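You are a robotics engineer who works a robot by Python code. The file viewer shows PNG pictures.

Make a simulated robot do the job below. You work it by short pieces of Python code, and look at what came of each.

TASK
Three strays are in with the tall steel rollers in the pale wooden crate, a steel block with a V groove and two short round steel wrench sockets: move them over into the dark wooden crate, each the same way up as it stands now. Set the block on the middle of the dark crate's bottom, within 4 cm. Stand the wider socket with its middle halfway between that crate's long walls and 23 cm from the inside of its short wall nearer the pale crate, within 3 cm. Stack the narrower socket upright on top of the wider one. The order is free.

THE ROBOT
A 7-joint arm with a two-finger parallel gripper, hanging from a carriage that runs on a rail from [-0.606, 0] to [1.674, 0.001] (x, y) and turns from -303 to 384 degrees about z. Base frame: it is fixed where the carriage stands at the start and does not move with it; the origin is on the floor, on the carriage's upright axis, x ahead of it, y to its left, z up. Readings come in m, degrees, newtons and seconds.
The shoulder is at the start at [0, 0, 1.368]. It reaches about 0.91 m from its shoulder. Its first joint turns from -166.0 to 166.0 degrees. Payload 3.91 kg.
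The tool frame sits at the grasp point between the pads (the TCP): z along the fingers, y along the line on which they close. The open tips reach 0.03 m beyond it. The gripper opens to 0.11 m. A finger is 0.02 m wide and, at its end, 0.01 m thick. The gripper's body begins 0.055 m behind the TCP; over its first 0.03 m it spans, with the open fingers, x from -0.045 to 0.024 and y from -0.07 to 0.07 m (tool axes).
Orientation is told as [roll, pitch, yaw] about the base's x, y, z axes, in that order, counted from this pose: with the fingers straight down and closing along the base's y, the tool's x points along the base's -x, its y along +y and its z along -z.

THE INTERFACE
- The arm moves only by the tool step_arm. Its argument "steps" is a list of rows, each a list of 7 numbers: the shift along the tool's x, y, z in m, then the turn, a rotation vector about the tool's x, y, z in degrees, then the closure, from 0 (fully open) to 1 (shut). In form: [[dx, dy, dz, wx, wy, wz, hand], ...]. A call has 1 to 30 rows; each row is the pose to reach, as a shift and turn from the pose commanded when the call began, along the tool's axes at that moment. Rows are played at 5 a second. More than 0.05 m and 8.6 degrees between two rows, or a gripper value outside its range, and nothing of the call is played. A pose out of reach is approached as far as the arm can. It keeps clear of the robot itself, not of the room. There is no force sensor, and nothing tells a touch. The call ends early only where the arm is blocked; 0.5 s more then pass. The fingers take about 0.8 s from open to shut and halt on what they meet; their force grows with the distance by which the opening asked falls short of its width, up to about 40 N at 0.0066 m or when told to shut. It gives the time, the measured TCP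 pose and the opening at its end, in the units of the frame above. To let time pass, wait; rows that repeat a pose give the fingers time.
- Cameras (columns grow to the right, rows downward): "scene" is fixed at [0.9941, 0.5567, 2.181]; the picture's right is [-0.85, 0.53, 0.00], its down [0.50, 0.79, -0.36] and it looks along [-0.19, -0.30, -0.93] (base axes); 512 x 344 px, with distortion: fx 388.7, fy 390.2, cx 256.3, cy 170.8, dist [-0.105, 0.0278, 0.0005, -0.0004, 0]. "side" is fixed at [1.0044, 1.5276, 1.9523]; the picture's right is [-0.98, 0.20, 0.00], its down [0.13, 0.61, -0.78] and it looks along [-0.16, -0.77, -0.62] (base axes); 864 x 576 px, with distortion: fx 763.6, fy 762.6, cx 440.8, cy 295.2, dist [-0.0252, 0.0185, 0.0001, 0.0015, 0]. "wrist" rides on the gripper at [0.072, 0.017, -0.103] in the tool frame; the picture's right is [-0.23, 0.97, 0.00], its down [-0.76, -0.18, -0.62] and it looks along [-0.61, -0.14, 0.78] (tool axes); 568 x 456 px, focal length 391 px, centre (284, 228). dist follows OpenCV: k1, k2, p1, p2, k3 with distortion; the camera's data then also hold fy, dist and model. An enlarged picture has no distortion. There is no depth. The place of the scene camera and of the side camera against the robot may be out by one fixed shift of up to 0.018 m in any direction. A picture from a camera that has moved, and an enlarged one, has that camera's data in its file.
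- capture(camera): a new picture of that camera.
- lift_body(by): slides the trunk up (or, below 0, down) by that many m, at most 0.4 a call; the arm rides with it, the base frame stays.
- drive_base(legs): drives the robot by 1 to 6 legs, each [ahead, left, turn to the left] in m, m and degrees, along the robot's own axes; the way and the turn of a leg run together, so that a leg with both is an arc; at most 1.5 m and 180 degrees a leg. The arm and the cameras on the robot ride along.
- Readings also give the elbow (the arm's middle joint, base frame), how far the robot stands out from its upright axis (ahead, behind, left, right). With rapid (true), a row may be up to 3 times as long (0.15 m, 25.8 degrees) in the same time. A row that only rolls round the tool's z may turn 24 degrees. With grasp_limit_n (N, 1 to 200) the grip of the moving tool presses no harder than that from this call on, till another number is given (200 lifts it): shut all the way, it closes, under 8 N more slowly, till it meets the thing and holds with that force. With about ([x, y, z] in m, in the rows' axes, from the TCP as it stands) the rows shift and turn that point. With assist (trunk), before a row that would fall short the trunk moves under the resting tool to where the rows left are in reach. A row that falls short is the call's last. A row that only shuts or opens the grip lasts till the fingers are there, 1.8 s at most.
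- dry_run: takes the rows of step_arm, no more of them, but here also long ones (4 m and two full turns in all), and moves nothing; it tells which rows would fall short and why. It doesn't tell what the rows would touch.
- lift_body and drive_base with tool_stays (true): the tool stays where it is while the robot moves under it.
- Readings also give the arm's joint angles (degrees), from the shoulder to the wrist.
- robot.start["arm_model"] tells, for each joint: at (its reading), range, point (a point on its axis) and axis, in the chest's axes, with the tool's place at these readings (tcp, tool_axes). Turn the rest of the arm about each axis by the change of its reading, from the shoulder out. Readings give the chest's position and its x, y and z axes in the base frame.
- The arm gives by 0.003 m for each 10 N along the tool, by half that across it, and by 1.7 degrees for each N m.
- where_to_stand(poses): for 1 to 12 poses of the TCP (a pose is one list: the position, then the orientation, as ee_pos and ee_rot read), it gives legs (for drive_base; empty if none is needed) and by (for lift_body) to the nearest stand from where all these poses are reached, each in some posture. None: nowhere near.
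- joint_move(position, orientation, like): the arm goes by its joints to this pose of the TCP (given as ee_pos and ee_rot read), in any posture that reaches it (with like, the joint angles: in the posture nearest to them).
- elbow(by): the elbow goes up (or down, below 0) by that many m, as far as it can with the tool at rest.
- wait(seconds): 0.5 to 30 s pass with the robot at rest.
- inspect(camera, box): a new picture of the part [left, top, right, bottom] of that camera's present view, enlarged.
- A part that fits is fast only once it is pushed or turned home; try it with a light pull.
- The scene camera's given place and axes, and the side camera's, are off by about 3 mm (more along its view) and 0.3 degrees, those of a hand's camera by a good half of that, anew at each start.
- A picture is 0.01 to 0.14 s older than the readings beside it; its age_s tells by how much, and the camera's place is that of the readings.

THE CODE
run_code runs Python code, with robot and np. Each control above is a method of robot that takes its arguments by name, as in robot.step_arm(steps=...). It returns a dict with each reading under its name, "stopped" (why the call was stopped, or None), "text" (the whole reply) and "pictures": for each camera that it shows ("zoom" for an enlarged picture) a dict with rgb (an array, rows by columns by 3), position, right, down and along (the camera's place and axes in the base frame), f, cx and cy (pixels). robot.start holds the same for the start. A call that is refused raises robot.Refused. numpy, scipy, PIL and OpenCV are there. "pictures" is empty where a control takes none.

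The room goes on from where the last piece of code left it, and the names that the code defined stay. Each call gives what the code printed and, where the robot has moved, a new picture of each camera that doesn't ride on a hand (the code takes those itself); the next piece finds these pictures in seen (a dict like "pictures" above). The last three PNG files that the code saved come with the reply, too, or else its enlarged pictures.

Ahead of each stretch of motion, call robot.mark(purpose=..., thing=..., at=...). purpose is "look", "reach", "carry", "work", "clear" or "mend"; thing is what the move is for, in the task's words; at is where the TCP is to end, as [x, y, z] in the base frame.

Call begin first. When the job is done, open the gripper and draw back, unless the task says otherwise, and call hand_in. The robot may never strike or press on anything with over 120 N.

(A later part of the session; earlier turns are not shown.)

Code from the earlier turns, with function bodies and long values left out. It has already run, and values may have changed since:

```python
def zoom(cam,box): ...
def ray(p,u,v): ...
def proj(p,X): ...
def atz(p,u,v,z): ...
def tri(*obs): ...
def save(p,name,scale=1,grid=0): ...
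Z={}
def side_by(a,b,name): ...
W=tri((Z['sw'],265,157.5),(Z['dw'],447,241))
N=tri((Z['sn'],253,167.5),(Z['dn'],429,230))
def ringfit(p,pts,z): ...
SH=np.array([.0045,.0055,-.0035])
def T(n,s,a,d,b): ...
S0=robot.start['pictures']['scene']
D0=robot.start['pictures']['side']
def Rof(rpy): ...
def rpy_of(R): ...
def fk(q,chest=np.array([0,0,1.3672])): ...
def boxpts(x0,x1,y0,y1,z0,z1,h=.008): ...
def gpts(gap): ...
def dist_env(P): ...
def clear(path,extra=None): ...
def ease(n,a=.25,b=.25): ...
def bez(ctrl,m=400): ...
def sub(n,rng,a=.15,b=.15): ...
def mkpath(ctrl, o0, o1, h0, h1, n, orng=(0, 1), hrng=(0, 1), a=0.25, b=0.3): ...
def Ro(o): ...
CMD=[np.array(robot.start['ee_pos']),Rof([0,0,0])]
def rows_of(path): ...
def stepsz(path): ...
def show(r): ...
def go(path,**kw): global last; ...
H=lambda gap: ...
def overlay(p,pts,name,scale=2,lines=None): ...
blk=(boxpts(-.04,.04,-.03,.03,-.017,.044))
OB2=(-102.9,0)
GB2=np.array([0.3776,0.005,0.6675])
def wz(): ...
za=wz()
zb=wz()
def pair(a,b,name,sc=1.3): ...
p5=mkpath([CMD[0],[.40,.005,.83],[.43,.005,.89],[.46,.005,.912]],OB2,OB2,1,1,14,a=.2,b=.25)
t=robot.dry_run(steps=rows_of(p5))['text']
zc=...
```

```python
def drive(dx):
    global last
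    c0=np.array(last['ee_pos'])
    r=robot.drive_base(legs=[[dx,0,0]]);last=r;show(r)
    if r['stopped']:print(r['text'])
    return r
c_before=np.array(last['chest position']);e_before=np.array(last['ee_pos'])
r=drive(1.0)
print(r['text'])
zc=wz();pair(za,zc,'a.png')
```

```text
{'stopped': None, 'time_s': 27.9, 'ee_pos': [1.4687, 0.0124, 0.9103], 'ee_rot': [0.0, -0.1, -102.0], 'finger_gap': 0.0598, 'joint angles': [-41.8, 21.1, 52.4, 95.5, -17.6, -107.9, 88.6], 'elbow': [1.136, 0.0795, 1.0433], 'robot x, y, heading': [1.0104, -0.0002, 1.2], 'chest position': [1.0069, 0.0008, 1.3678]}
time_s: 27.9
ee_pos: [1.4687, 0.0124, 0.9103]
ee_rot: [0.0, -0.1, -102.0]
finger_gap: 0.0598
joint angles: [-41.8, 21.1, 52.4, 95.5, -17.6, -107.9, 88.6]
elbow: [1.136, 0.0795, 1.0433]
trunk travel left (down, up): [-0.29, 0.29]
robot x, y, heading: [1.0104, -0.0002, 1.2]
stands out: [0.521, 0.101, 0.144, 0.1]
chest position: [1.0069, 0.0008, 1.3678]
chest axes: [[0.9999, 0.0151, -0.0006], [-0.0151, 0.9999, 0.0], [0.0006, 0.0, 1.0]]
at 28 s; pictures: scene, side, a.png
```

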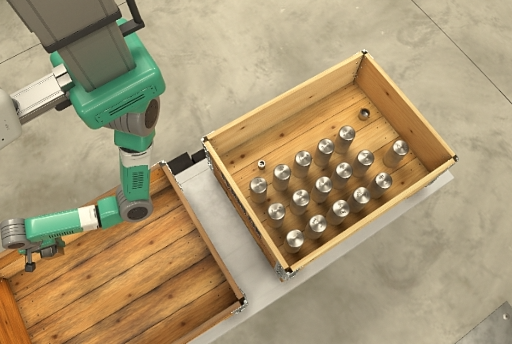

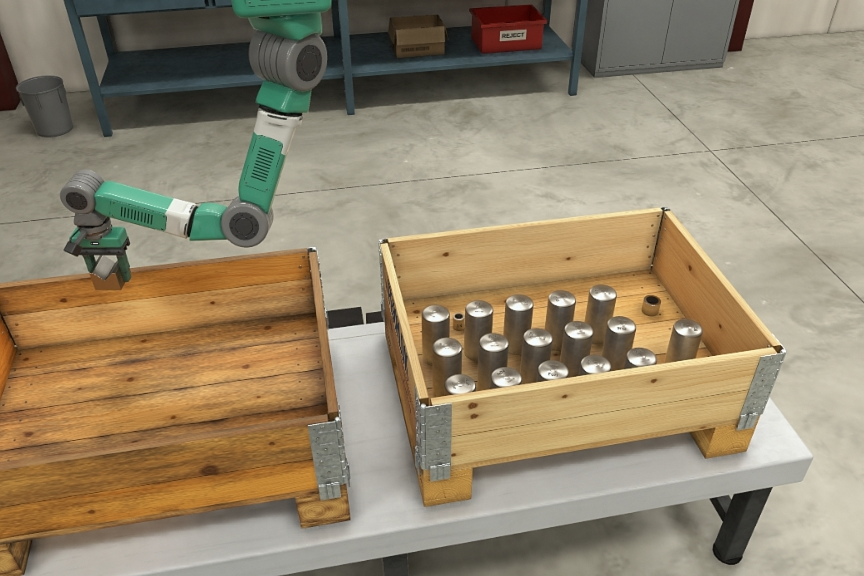

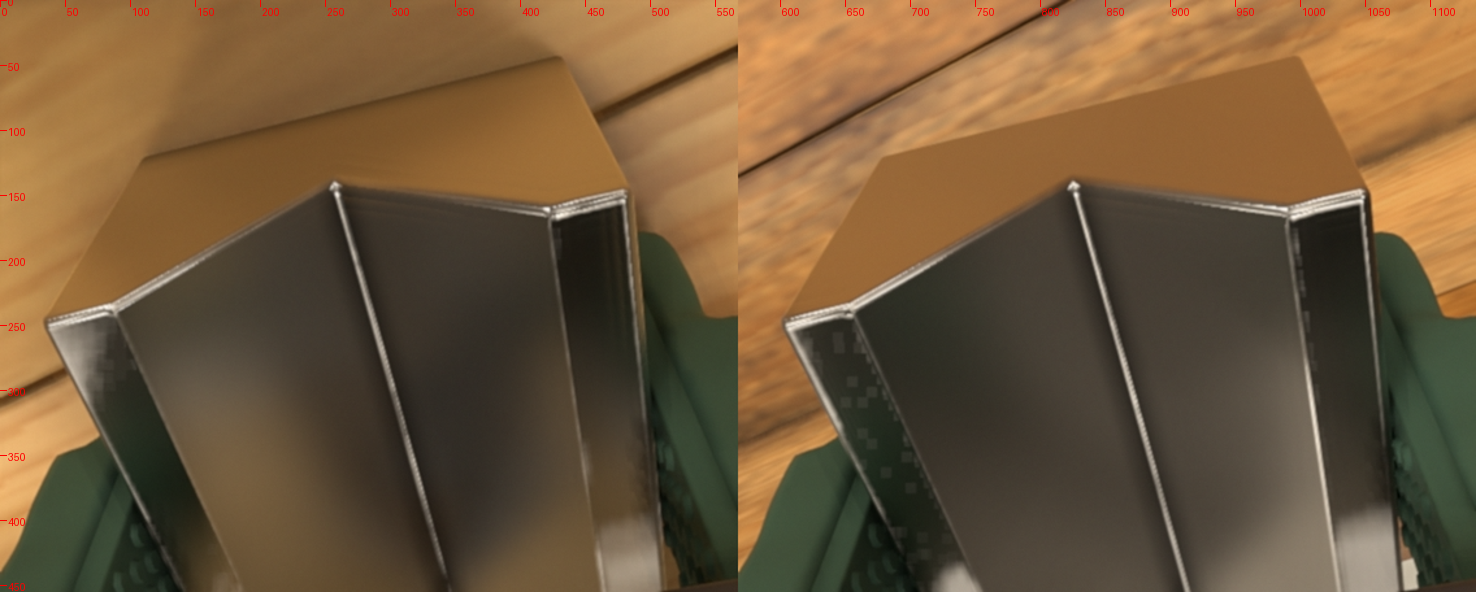

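```python
def resync(e_before,cmd_before,o_before,yaw_change):
    CMD[0]=np.array(last['ee_pos'])-(e_before-cmd_before)
    o=(o_before[0]+yaw_change,o_before[1]);CMD[1]=Ro(o);return o
O=resync(e_before,CMD[0].copy(),OB2,0.87)
TB=np.array([1.397,0.205,0.6675])
p6=mkpath([CMD[0],[1.435,.12,.89],[1.398,.203,.80],TB+[0,0,.06],TB+[0,0,.012]],O,O,1,1,24,a=.15,b=.25)
print(stepsz(p6),clear(p6,(.06,blk)));t=robot.dry_run(steps=rows_of(p6+[(TB,Ro(O),1)]))['text'];print(t)
if t.startswith('every row'):
    r=go(p6)
    zc=wz();pair(za,zc,'c.png')
    def around(cam,X,wpx):
        p=S0 if cam=='scene' else D0
        u,v=proj(p,np.array(X)-SH)[0];return zoom(cam,[int(u-wpx/2),int(v-wpx/3),int(u+wpx/2),int(v+wpx/3)])
    Z['s3']=around('scene',TB,70);Z['d3']=around('side',TB,120)
    save(Z['s3'],'a.png',2,50);save(Z['d3'],'b.png',1,50)
```

```text
(np.float64(0.018), np.float64(0.0)) ['55:wall4', '60:wall4', '70:wall4', '83:wall4', '98:wall4', '113:wall4', '128:wall4', '143:wall4', '157:wall4', '171:wall4', '184:wall4', '195:wall4', '205:wall4', '212:wall4', '203:wall5', '195:wall5', '190:wall5', '188:wall5', '187:wall5', '186:wall5', '186:wall5', '186:wall5', '186:wall5', '186:wall5']
every row is in reach
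{'stopped': None, 'time_s': 33.2, 'ee_pos': [1.3969, 0.2015, 0.6787], 'ee_rot': [0.0, -0.1, -102.0], 'finger_gap': 0.0598, 'joint angles': [-56.6, 18.6, 46.8, 55.9, -14.6, -69.5, 119.4], 'elbow': [1.1077, 0.1006, 1.0393], 'robot x, y, heading': [1.0107, -0.0002, 1.2], 'chest position': [1.0072, 0.0006, 1.3678]}
cmd [1.397  0.205  0.6795] [   0.    0. -102.] err mm [-0.1 -3.5 -0.8]
at 33 s; pictures: scene, side, c.png, a.png, b.png
```

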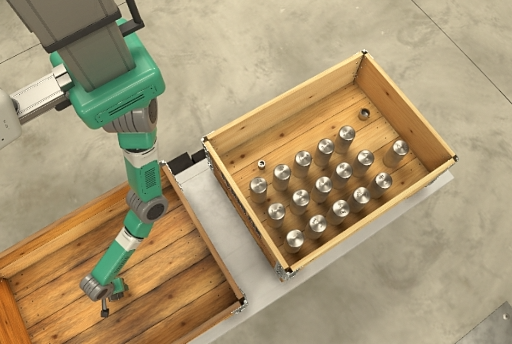

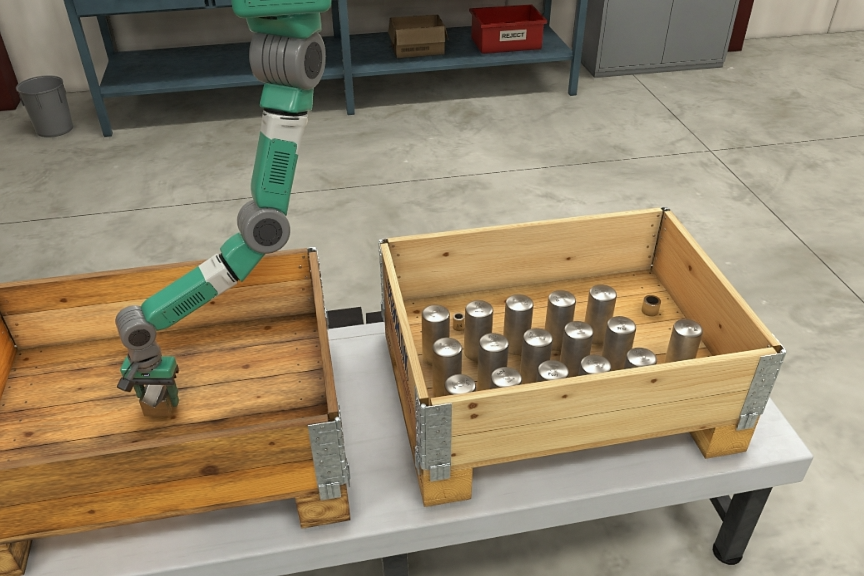

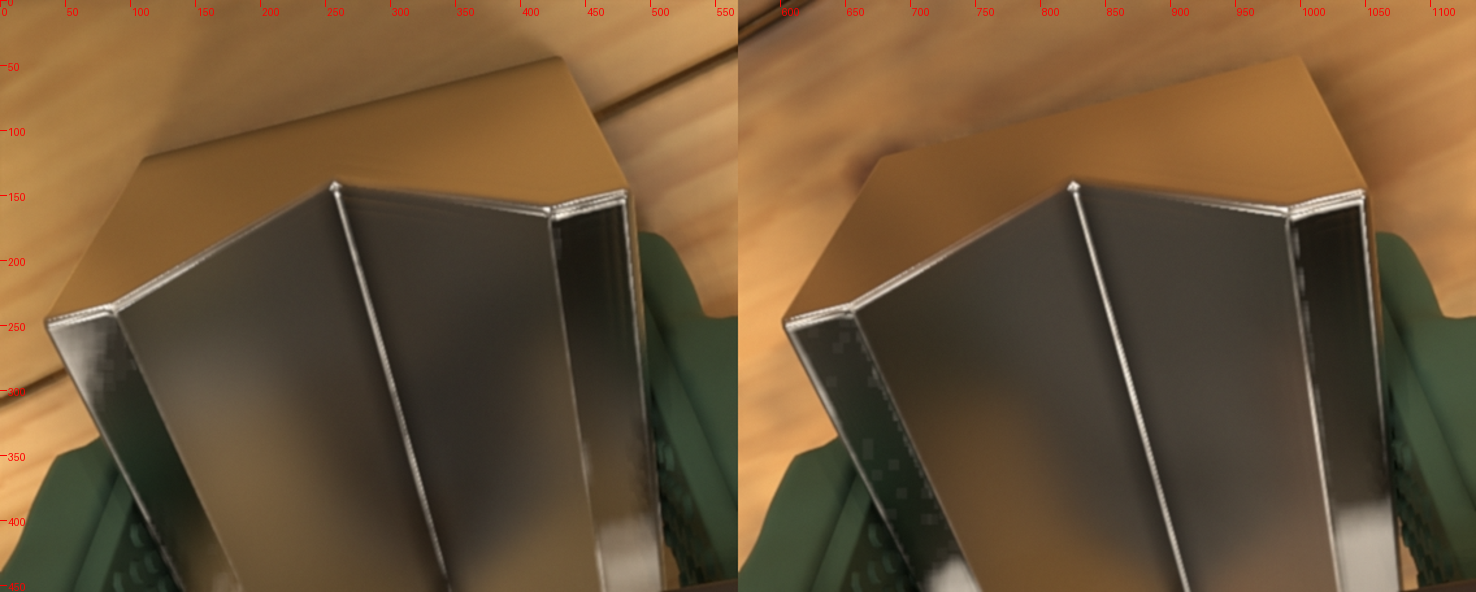

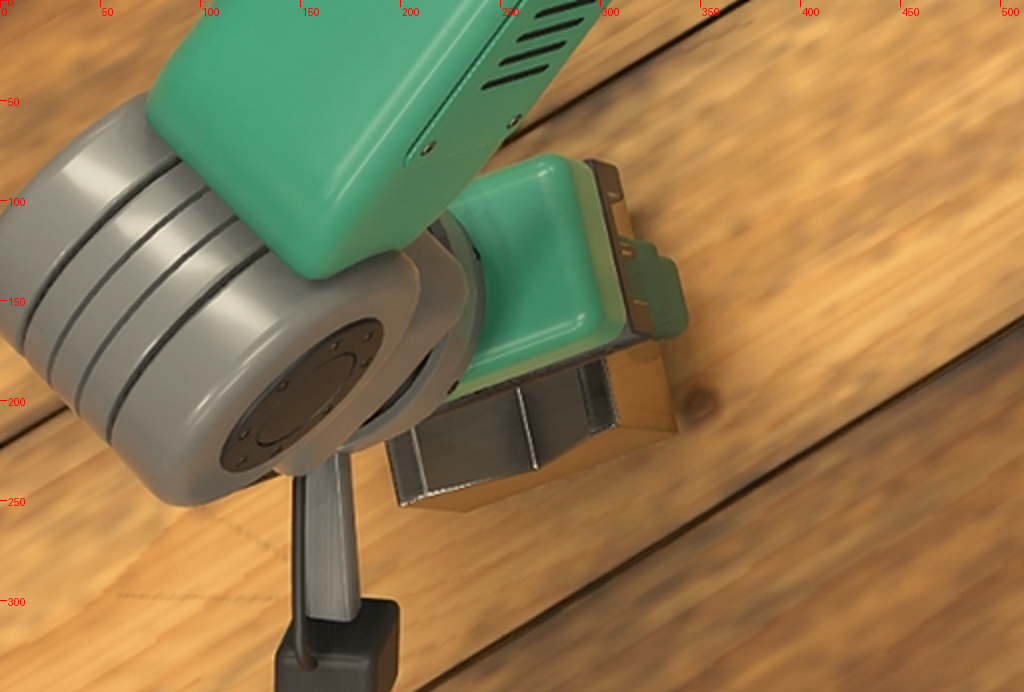

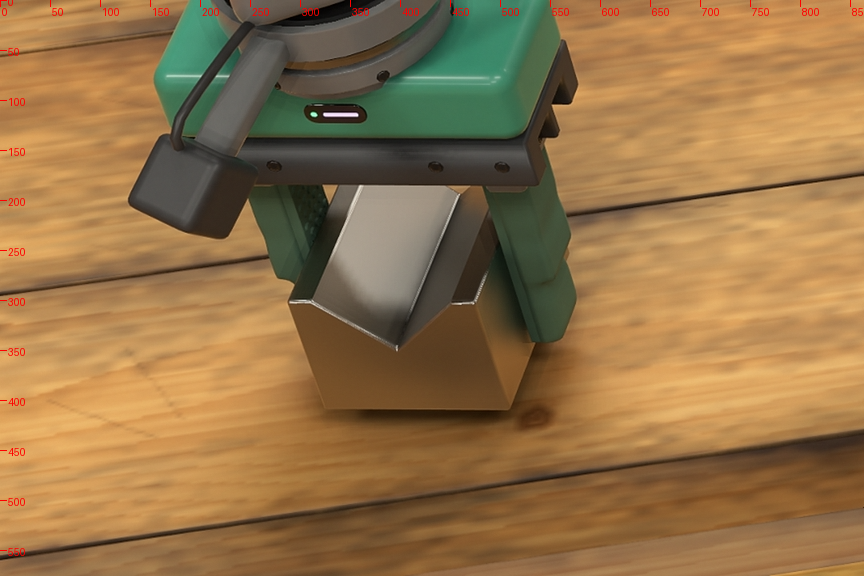

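```python
T('blk low','s3',(339,216),'d3',(510,410));T('knot','s3',(350,202),'d3',(534,417))
T('top r','s3',(309,213),'d3',(474,304));T('top l','s3',(201,253),'d3',(289,302));T('v','s3',(268,234),'d3',(397,349))
```

```text
blk low [1.3764 0.2432 0.6471] [0.0001, 0.0001]
knot [1.3711 0.2375 0.6365] [0.0003, 0.0003]
top r [1.3768 0.2437 0.6967] [0.0002, 0.0002]
top l [1.4334 0.2321 0.6977] [0.0001, 0.0001]
v [1.4054 0.2373 0.6756] [0.0001, 0.0001]
at 33 s; pictures: none, as the robot has not moved
```

```python
TB=np.array([1.397,0.207,0.6678])
r=go(mkpath([CMD[0],TB],O,O,1,1,4,a=.3,b=.5))
robot.mark(purpose='clear',thing='steel block with a V groove',at=[1.427,0.10,0.90])
OW=(-139,0)
p7=[(TB,Ro(O),H(.085))]+mkpath([TB,TB+[0,0,.08],TB+[0,-.01,.17],[1.42,.13,.89],[1.427,.10,.90]],O,OW,H(.085),H(.075),11,orng=(.35,1),hrng=(.5,1),a=.3,b=.25)
print(stepsz(p7));t=robot.dry_run(steps=rows_of(p7))['text'];print(t)
if t.startswith('every row') and abs(r['ee_pos'][2]-.6678)<.003:
    r=go(p7)
    Z['s4']=around('scene',TB,70);Z['d4']=around('side',TB,120)
    save(Z['s4'],'a.png',2,50);save(Z['d4'],'b.png',1,50)
```

```text
{'stopped': None, 'time_s': 35.0, 'ee_pos': [1.3968, 0.2036, 0.6678], 'ee_rot': [0.0, -0.1, -102.0], 'finger_gap': 0.0598, 'joint angles': [-54.8, 20.1, 46.5, 51.7, -16.0, -66.7, 119.4], 'elbow': [1.1086, 0.1048, 1.0436], 'robot x, y, heading': [1.0107, -0.0001, 1.2], 'chest position': [1.0072, 0.0006, 1.3678]}
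cmd [1.397  0.207  0.6678] [   0.    0. -102.] err mm [-0.2 -3.4  0. ]
(np.float64(0.0349), np.float64(6.21))
every row is in reach
{'stopped': None, 'time_s': 38.9, 'ee_pos': [1.425, 0.1006, 0.8996], 'ee_rot': [0.2, -0.5, -139.1], 'finger_gap': 0.0748, 'joint angles': [-61.5, 15.2, 57.9, 100.8, -14.0, -108.7, 140.0], 'elbow': [1.0882, 0.0844, 1.0298], 'robot x, y, heading': [1.0107, -0.0001, 1.2], 'chest position': [1.0071, 0.0006, 1.3681]}
cmd [1.427 0.1   0.9  ] [   0.    0. -139.] err mm [-2.   0.6 -0.4]
at 39 s; pictures: scene, side, a.png, b.png
```

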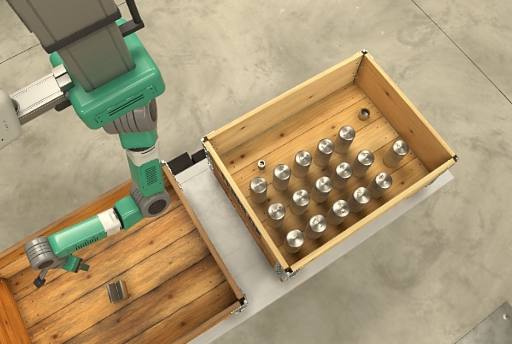

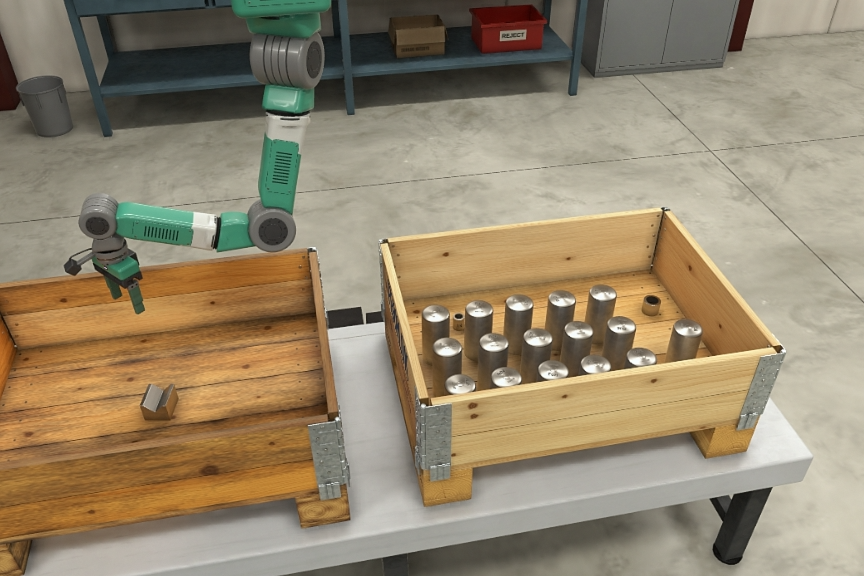

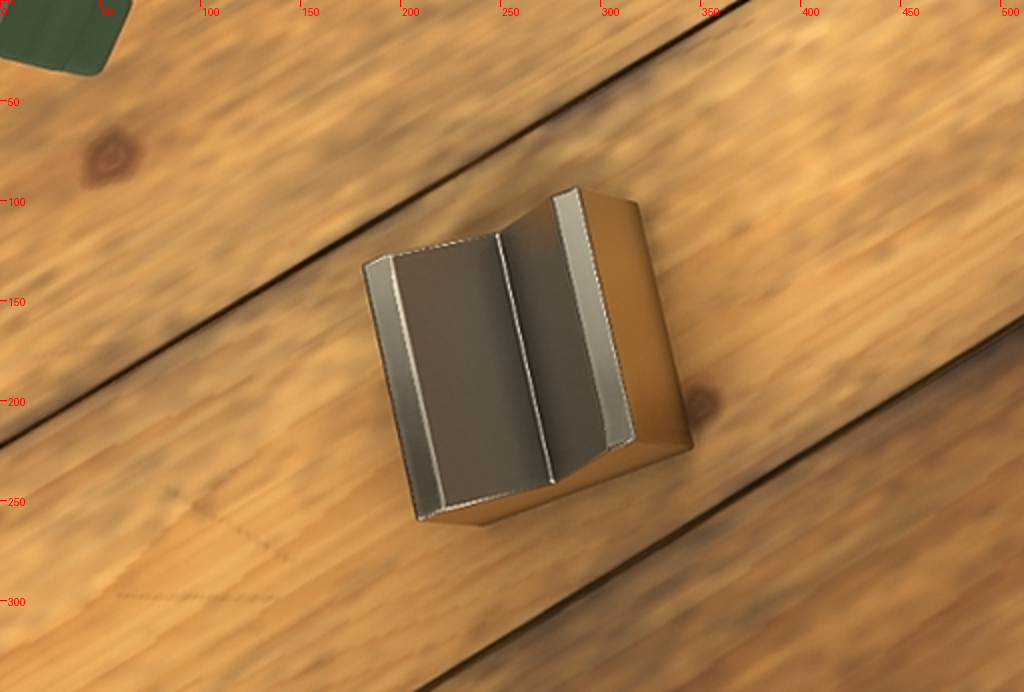

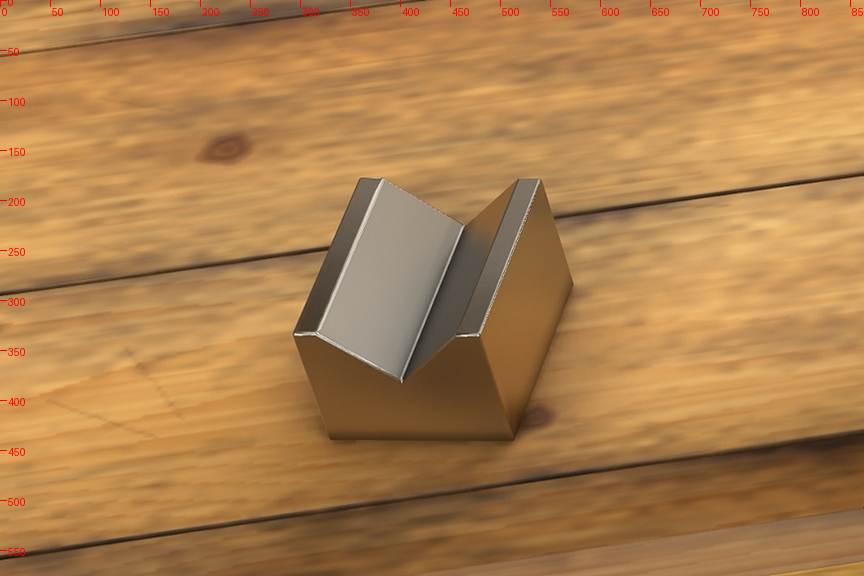

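```python
cs=[T(n,'s4',a,'d4',b) for n,a,b in[('fl',(181.5,132.5),(360,178)),('fr',(289,93.5),(540,179)),('nl',(208.5,260),(294,334)),('nr',(317,220),(480,335))]]
print('block centre',np.mean(cs,0))
GW=np.array([W[0][0]+SH[0],W[0][1]+SH[1],0.669])
robot.mark(purpose='reach',thing='wider socket',at=GW.round(4).tolist())
def chest_yaw(r): a=r['chest axes'][0];return np.degrees(np.arctan2(a[1],a[0]))
def drive2(dx,o):
    e=np.array(last['ee_pos']);y0=chest_yaw(last);c=CMD[0].copy()
    r=drive(dx);return resync(e,c,o,chest_yaw(r)-y0)
O=drive2(-1.27,OW);print(O,CMD[0])
```

```text
fl [1.4202 0.1676 0.6865] [0.0, 0.0]
fr [1.3627 0.1796 0.6862] [0.0, 0.0]
nl [1.4346 0.2349 0.6863] [0.0002, 0.0002]
nr [1.3772 0.2469 0.686 ] [0.0004, 0.0004]
block centre [1.398675 0.20725  0.68625 ]
{'stopped': None, 'time_s': 45.5, 'ee_pos': [0.1467, 0.0908, 0.8995], 'ee_rot': [0.2, -0.4, -140.1], 'finger_gap': 0.0748, 'joint angles': [-61.5, 15.3, 57.9, 100.8, -14.0, -108.7, 139.9], 'elbow': [-0.1914, 0.083, 1.0303], 'robot x, y, heading': [-0.2702, -0.002, -0.0], 'chest position': [-0.2743, -0.0, 1.367]}
(np.float64(-140.02561479306115), 0) [0.1487 0.0902 0.8999]
at 45 s; pictures: scene, side
```

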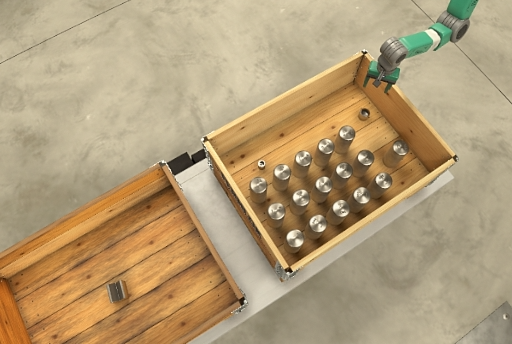

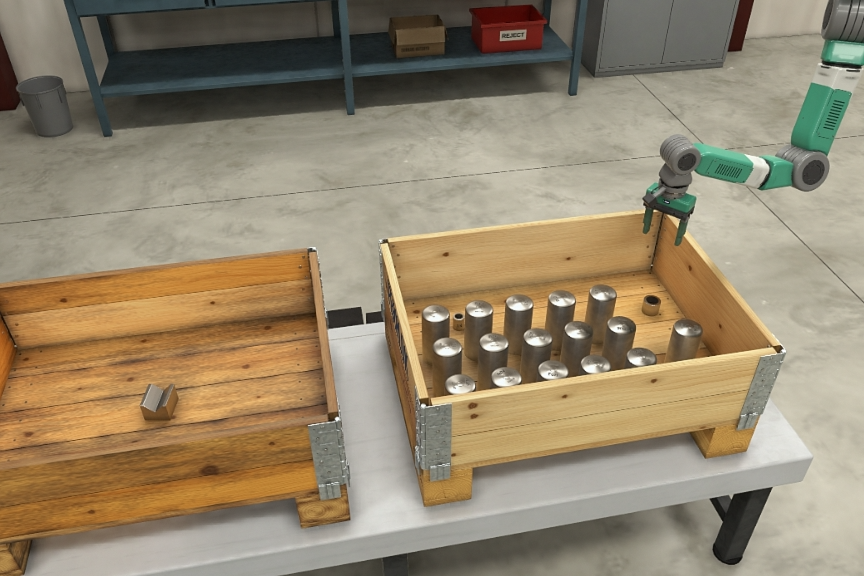

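```python
T('wall foot','sw',(455,190),'dw',(850,462))
OW=O;RW=Ro(OW)
PW=GW+[0.002,0,.062]
p8=mkpath([CMD[0],[.141,.094,.83],PW],O,O,H(.075),H(.075),7,a=.3,b=.4)
print(stepsz(p8),clear(p8),clear([(GW,RW,H(.075))]));t=robot.dry_run(steps=rows_of(p8+[(GW,RW,H(.075))]))['text'];print(t)
def circ(c,d,n=24): a=np.linspace(0,2*np.pi,n,endpoint=False);return np.array(c)+np.c_[np.cos(a),np.sin(a),0*a]*d/2
if t.startswith('every row'):
    r=go(p8)
    w=robot.capture(camera='wrist')['pictures']['wrist'];wW0=w
    overlay(w,np.vstack([circ(W[0]+SH,.0452),circ(W[0]+SH,.0335)]),'a.png')
    save(zoom('side',[600,150,840,330]),'b.png')
```

```text
wall foot [0.0498 0.1389 0.6265] [0.0003, 0.0003]
(np.float64(0.0372), np.float64(0.0)) ['52:wall2', '42:wall2', '39:wall2', '27:wall2', '23:wall2', '22:wall2', '21:wall2'] ['15:wall2']
every row is in reach
{'stopped': None, 'time_s': 47.3, 'ee_pos': [0.1337, 0.096, 0.7293], 'ee_rot': [0.2, -0.4, -140.1], 'finger_gap': 0.0748, 'joint angles': [-60.1, 12.1, 58.0, 74.7, -10.7, -81.6, 144.3], 'elbow': [-0.2006, 0.0655, 1.0246], 'robot x, y, heading': [-0.2705, -0.0019, -0.0], 'chest position': [-0.2746, -0.0, 1.367]}
cmd [0.1368 0.0952 0.731 ] [   0.    0. -140.] err mm [-3.1  0.8 -1.7]
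at 47 s; pictures: scene, side, a.png, b.png
```

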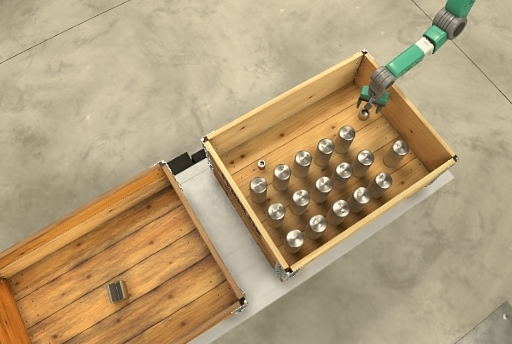

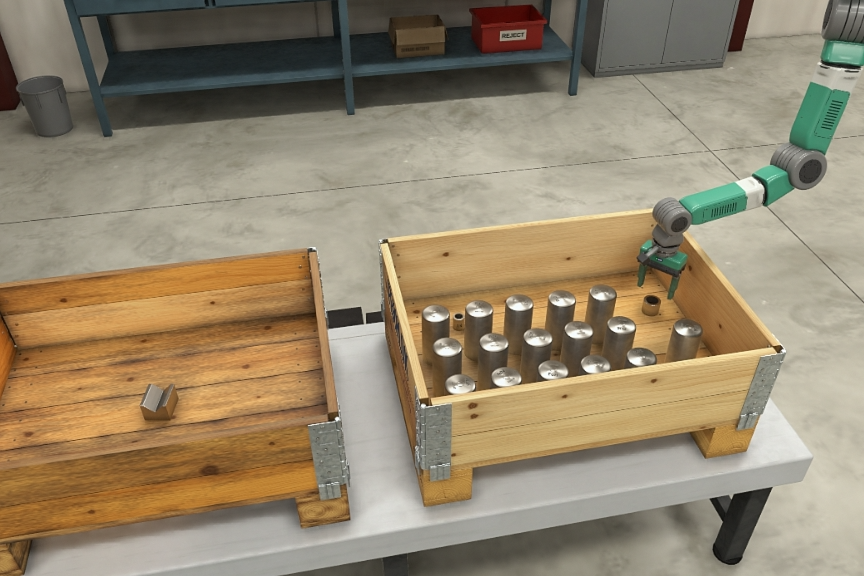

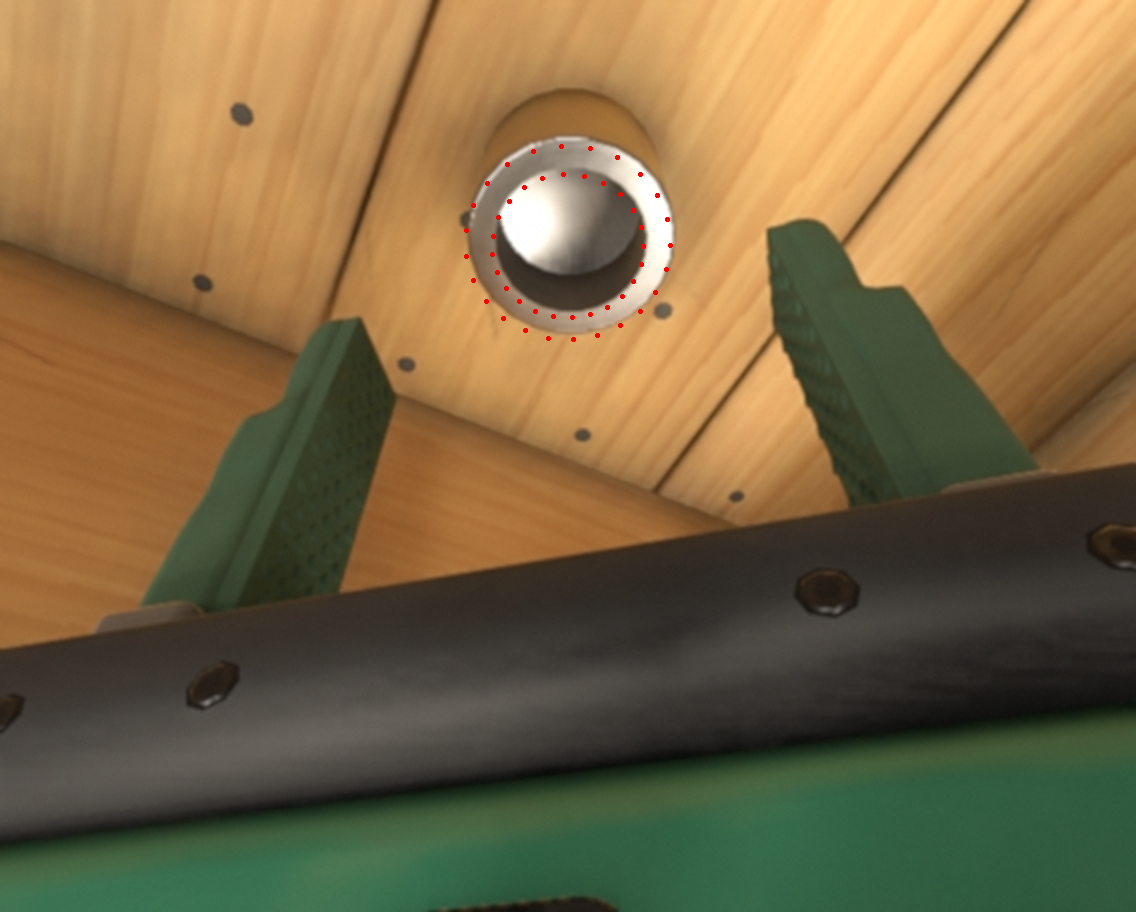

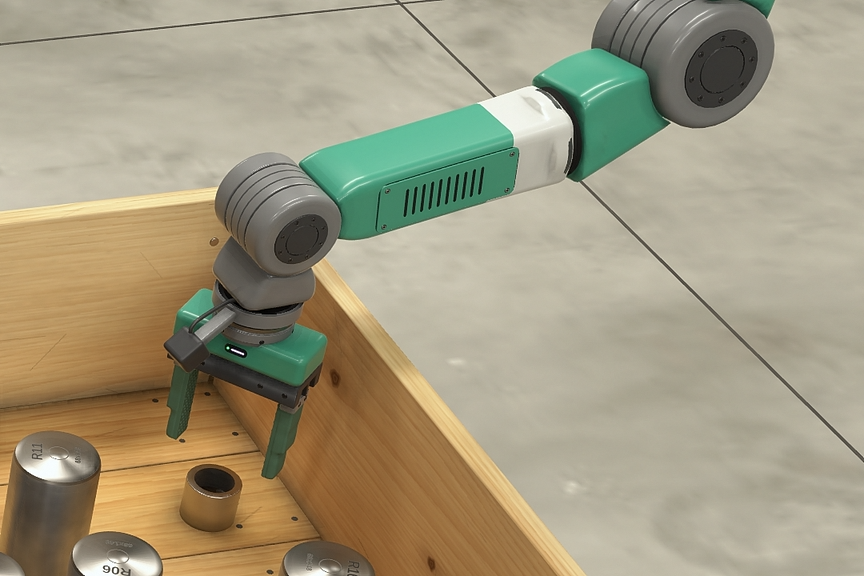

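```python
c,dm=ringfit(wW0,[(469/2,236/2),(675/2,236/2),(571/2,136/2),(571/2,333/2)],0.6695);print(c,dm)
CMD[0]=np.array(last['ee_pos'])
GW=np.array([c[0],c[1],0.6685])
p9=mkpath([CMD[0],GW],OW,OW,H(.075),H(.075),4,a=.25,b=.5)+[(GW,RW,1.0)]*2
r=go(p9)
def wz2(): return zoom('wrist',[150,60,430,285])
zW=wz2();save(zW,'a.png',1.5,50)
save(zoom('side',[600,200,780,330]),'b.png')
```

```text
[0.1368 0.095 ] 0.0453
{'stopped': None, 'time_s': 49.5, 'ee_pos': [0.1361, 0.0936, 0.6713], 'ee_rot': [0.1, -0.4, -140.1], 'finger_gap': 0.0452, 'joint angles': [-51.7, 17.4, 57.3, 58.4, -16.1, -69.0, 141.4], 'elbow': [-0.1723, 0.0774, 1.0328], 'robot x, y, heading': [-0.2705, -0.0019, -0.0], 'chest position': [-0.2746, -0.0, 1.367]}
cmd [0.1368 0.095  0.6685] [   0.    0. -140.] err mm [-0.7 -1.4  2.8]
at 50 s; pictures: scene, side, a.png, b.png
```

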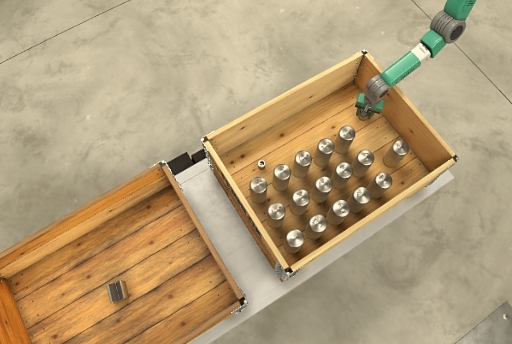

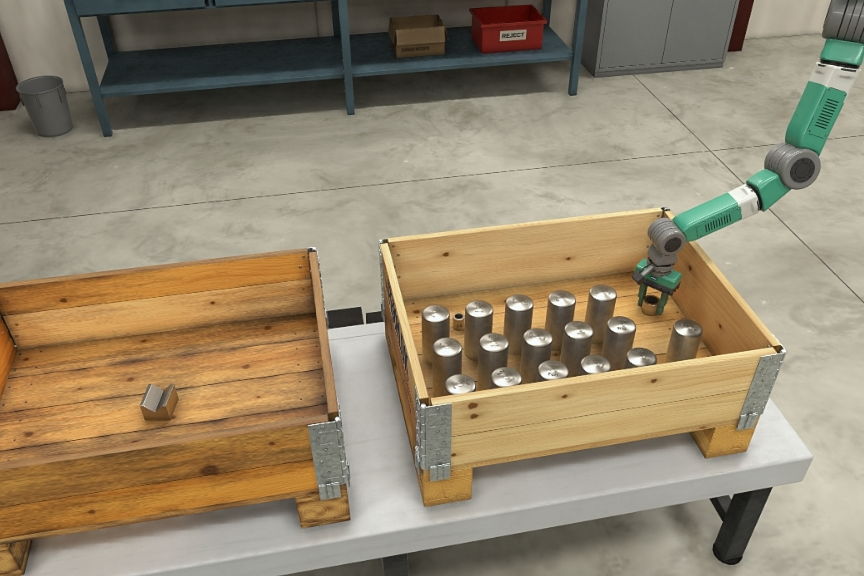

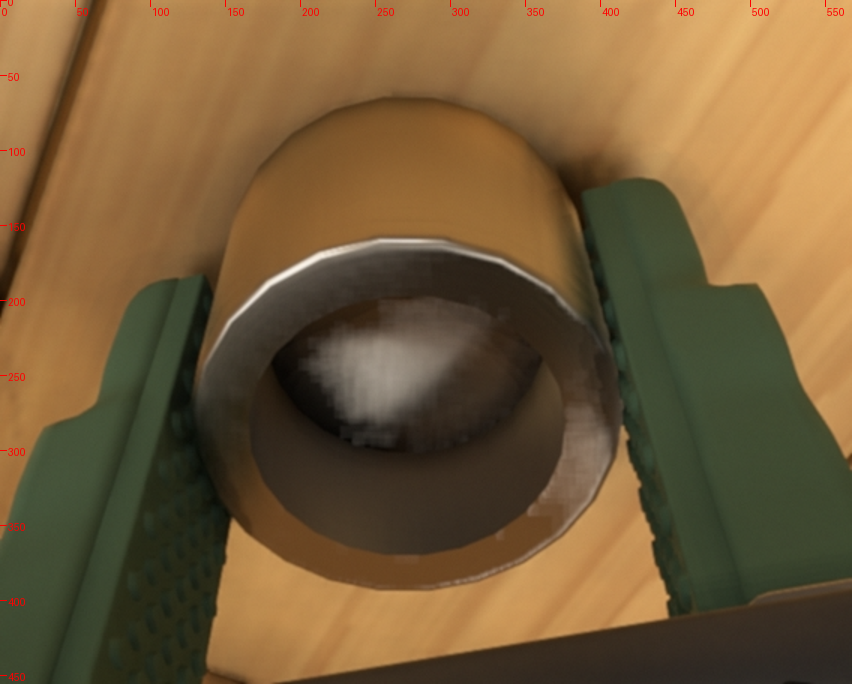

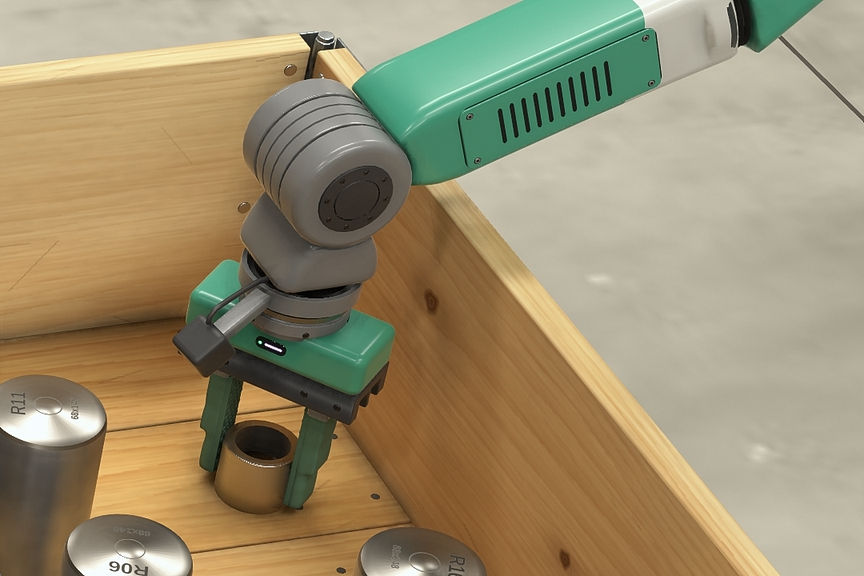

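```python
ZW_grasp=last['ee_pos'][2]
TW=np.array([1.246,0.203,ZW_grasp])
robot.mark(purpose='carry',thing='wider socket',at=TW.round(4).tolist())
O2=(-85,0)
sockW=boxpts(-.023,.023,-.023,.023,0,.04)
p10=mkpath([CMD[0],CMD[0]+[0.002,0,.09],[.15,.09,.85],[.165,.085,.907]],OW,O2,1,1,14,orng=(.3,1),a=.3,b=.25)
print(stepsz(p10),clear(p10,(.045,sockW)));t=robot.dry_run(steps=rows_of(p10))['text'];print(t)
if t.startswith('every row'):
    r=go(p10)
    zW1=wz2();pair(zW,zW1,'a.png')
```

```text
(np.float64(0.0237), np.float64(6.47)) ['18:wall2', '22:wall2', '22:wall2', '23:wall2', '24:wall2', '23:wall2', '24:wall2', '38:wall2', '50:wall2', '54:wall2', '60:wall2', '69:wall2', '76:wall2', '78:wall2']
every row is in reach
{'stopped': None, 'time_s': 52.9, 'ee_pos': [0.1643, 0.0833, 0.9084], 'ee_rot': [0.0, -0.5, -85.1], 'finger_gap': 0.0452, 'joint angles': [-50.1, 16.5, 47.0, 98.4, -13.1, -109.4, 84.8], 'elbow': [-0.1747, 0.081, 1.0322], 'robot x, y, heading': [-0.2705, -0.0019, -0.0], 'chest position': [-0.2747, -0.0001, 1.3672]}
cmd [0.165 0.085 0.907] [  0.   0. -85.] err mm [-0.7 -1.7  1.4]
at 53 s; pictures: scene, side, a.png
```

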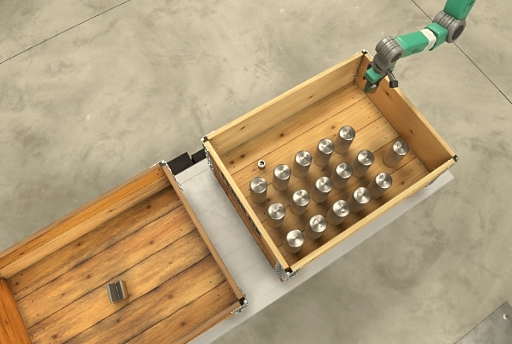

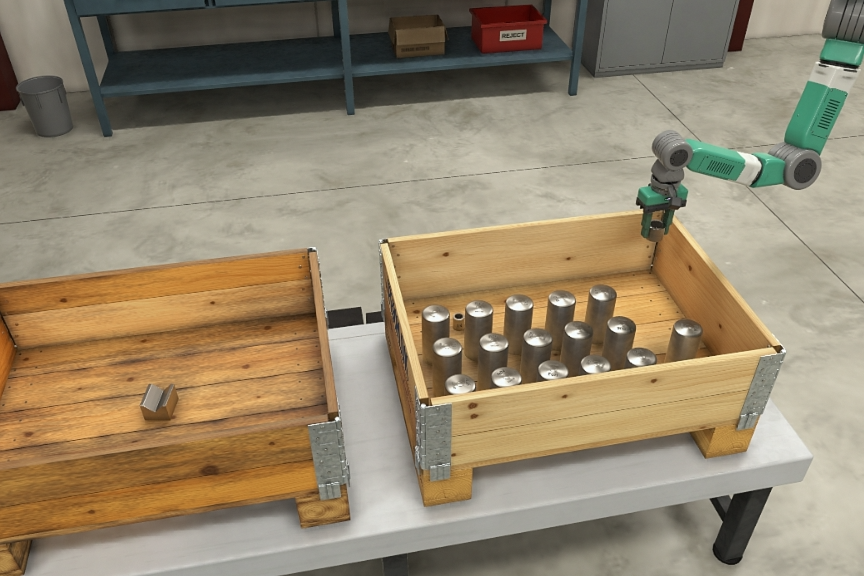

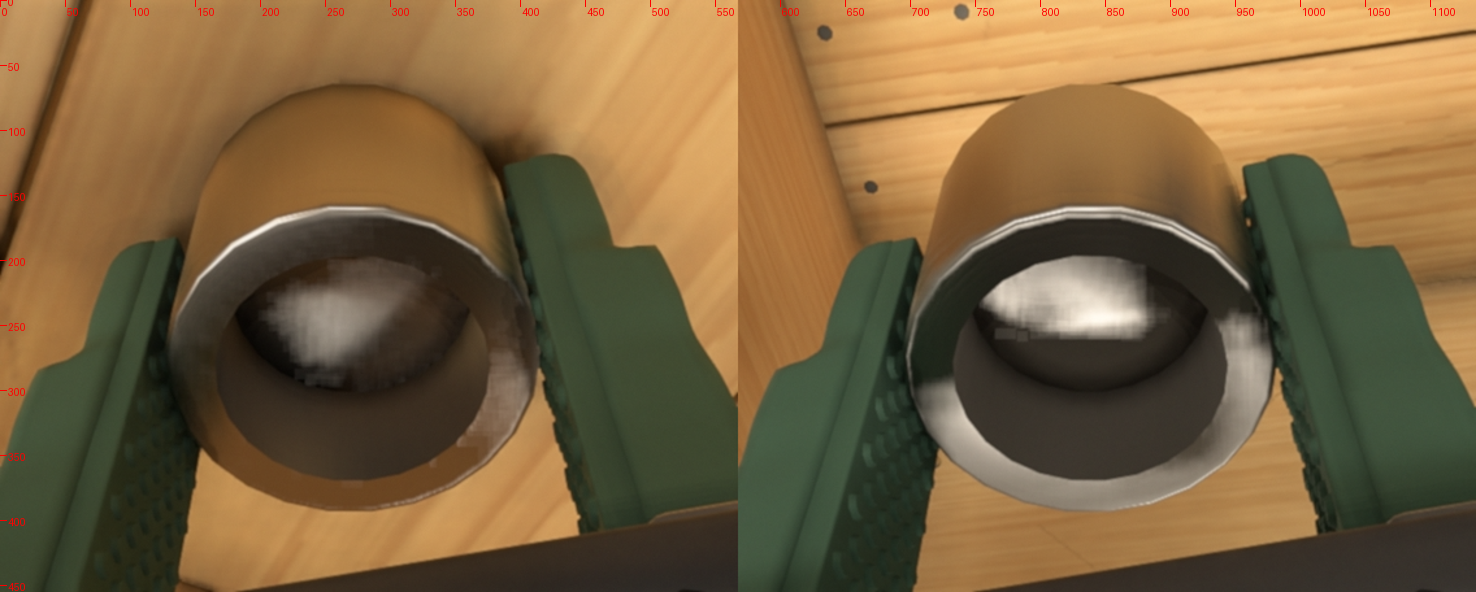

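```python
CMD[0]=np.array(last['ee_pos'])
O=drive2(1.135,O2)
zW2=wz2()
O3=(-25,0)
p11=mkpath([CMD[0],[1.275,.15,.89],[1.247,.202,.81],TW+[0,0,.06],TW+[0,0,.010]],O,O3,1,1,16,orng=(0,.75),a=.2,b=.3)
print(stepsz(p11),clear(p11,(.045,sockW)));t=robot.dry_run(steps=rows_of(p11+[(TW,Ro(O3),1)]))['text'];print(t)
if t.startswith('every row') and not last['stopped'] and last['finger_gap']>.04:
    r=go(p11)
    zW2=wz2();pair(zW,zW2,'a.png')
    Z['s5']=around('scene',TW,70);Z['d5']=around('side',TW,120)
    save(Z['d5'],'b.png',1,50)
```

```text
{'stopped': None, 'time_s': 58.7, 'ee_pos': [1.2827, 0.0836, 0.9088], 'ee_rot': [-0.2, -0.4, -85.5], 'finger_gap': 0.0452, 'joint angles': [-50.1, 16.5, 47.0, 98.4, -13.1, -109.4, 84.9], 'elbow': [0.9466, 0.0789, 1.0343], 'robot x, y, heading': [0.8445, -0.0041, -0.7], 'chest position': [0.8435, 0.0006, 1.3681]}
(np.float64(0.0237), np.float64(5.91)) ['141:wall4', '149:wall4', '162:wall4', '180:wall4', '196:wall4', '200:wall6', '190:wall6', '176:wall6', '160:wall6', '148:wall6', '142:wall6', '140:wall6', '140:wall6', '140:wall6', '140:wall6', '140:wall6']
every row is in reach
{'stopped': None, 'time_s': 62.4, 'ee_pos': [1.2468, 0.1986, 0.6796], 'ee_rot': [-0.1, 0.0, -25.2], 'finger_gap': 0.0452, 'joint angles': [-47.4, 18.6, 32.8, 53.3, -10.7, -69.5, 44.5], 'elbow': [0.9601, 0.0901, 1.0403], 'robot x, y, heading': [0.8447, -0.0041, -0.7], 'chest position': [0.8439, 0.0003, 1.3681]}
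cmd [1.246  0.203  0.6813] [  0.   0. -25.] err mm [ 0.8 -4.4 -1.7]
at 62 s; pictures: scene, side, a.png, b.png
```

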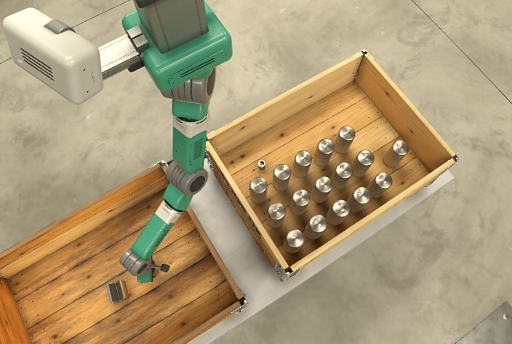

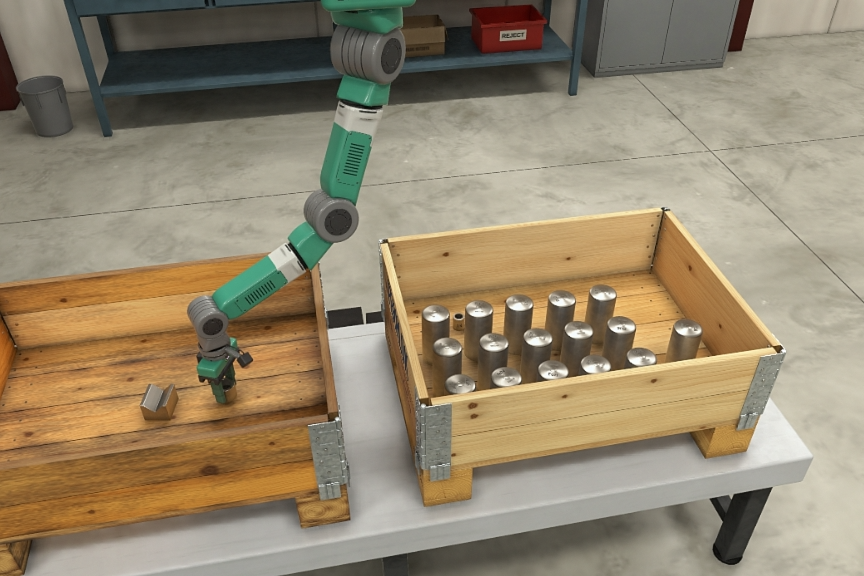

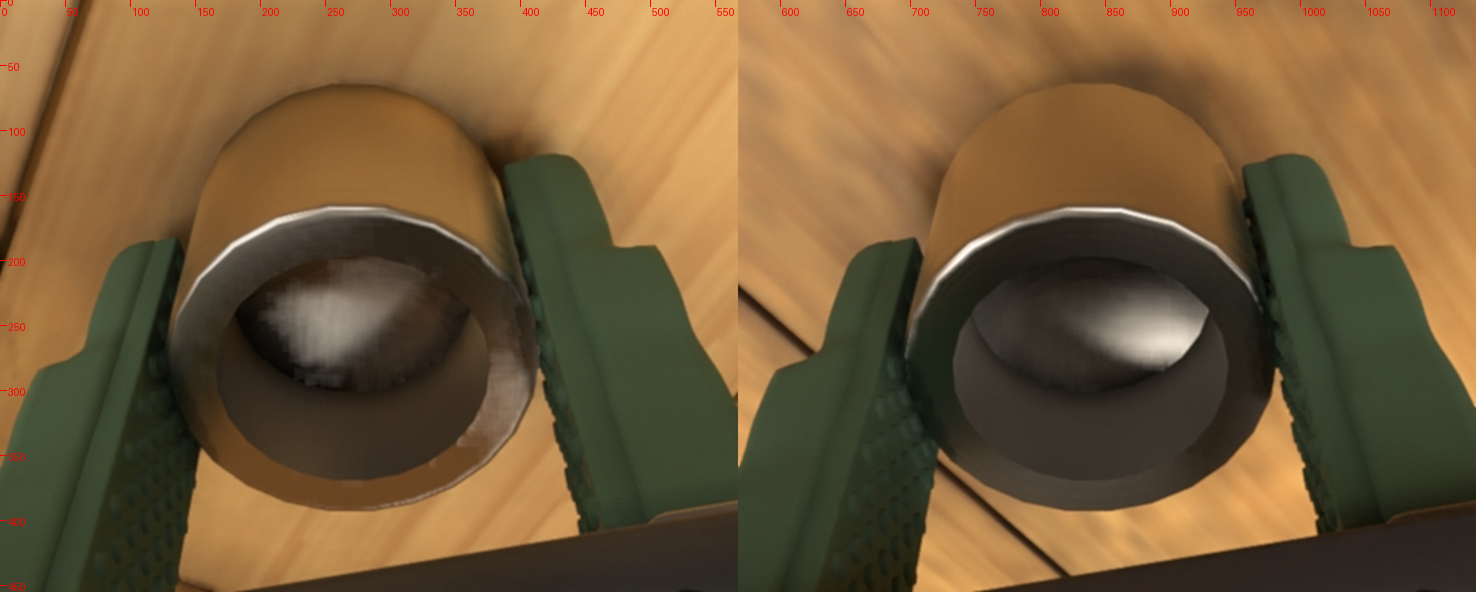

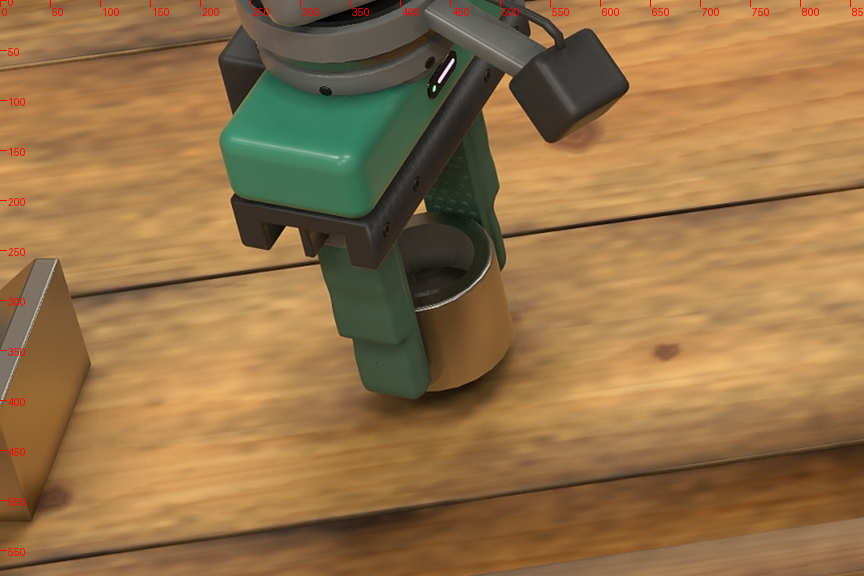

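```python
GN=np.array([N[0][0]+SH[0],N[0][1]+SH[1],0.673])
for y in(30,45,60,75,90,105): print(y,clear([(GN,Ro((y,0)),H(.06))]))
CMD[0]=np.array(last['ee_pos'])
TW=np.array([1.2465,0.2015,0.6708])
r=go(mkpath([CMD[0],TW],O3,O3,1,1,3,a=.3,b=.5))
W_release=dict(r);zW3=wz2()
robot.mark(purpose='clear',thing='wider socket',at=[1.27,0.06,0.90])
O4=(35,0)
p12=[(TW,Ro(O3),H(.07))]+mkpath([TW,TW+[0,0,.08],TW+[0,-.01,.17],[1.263,.11,.89],[1.27,.06,.90]],O3,O4,H(.07),H(.06),13,orng=(.3,1),hrng=(.5,1),a=.3,b=.25)
print(stepsz(p12));t=robot.dry_run(steps=rows_of(p12))['text'];print(t)
if t.startswith('every row') and r['ee_pos'][2]<.6735:
    r=go(p12)
    Z['s6']=around('scene',TW,48);Z['d6']=around('side',TW,72)
    save(Z['s6'],'a.png',2,50);save(Z['d6'],'b.png',1,50)
```

```text
30 ['16:roller1']
45 ['17:roller1']
60 ['25:roller1']
75 ['27:roller1']
90 ['28:roller1']
105 ['30:roller1']
{'stopped': None, 'time_s': 63.4, 'ee_pos': [1.2469, 0.2021, 0.6718], 'ee_rot': [-0.1, 0.0, -25.2], 'finger_gap': 0.0452, 'joint angles': [-46.5, 19.9, 32.6, 49.7, -11.6, -67.2, 44.7], 'elbow': [0.9652, 0.0949, 1.0464], 'robot x, y, heading': [0.8447, -0.0041, -0.7], 'chest position': [0.8439, 0.0003, 1.3681]}
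cmd [1.2465 0.2015 0.6708] [  0.   0. -25.] err mm [0.4 0.6 1. ]
(np.float64(0.0321), np.float64(7.84))
every row is in reach
{'stopped': None, 'time_s': 67.2, 'ee_pos': [1.2719, 0.0633, 0.9006], 'ee_rot': [-0.2, 0.2, 34.9], 'finger_gap': 0.0597, 'joint angles': [-36.3, 10.7, 31.2, 100.7, -6.2, -109.8, -31.9], 'elbow': [0.9375, 0.0384, 1.0242], 'robot x, y, heading': [0.8447, -0.0041, -0.7], 'chest position': [0.8439, 0.0004, 1.3682]}
cmd [1.27 0.06 0.9 ] [ 0.  0. 35.] err mm [1.9 3.3 0.6]
at 67 s; pictures: scene, side, a.png, b.png
```

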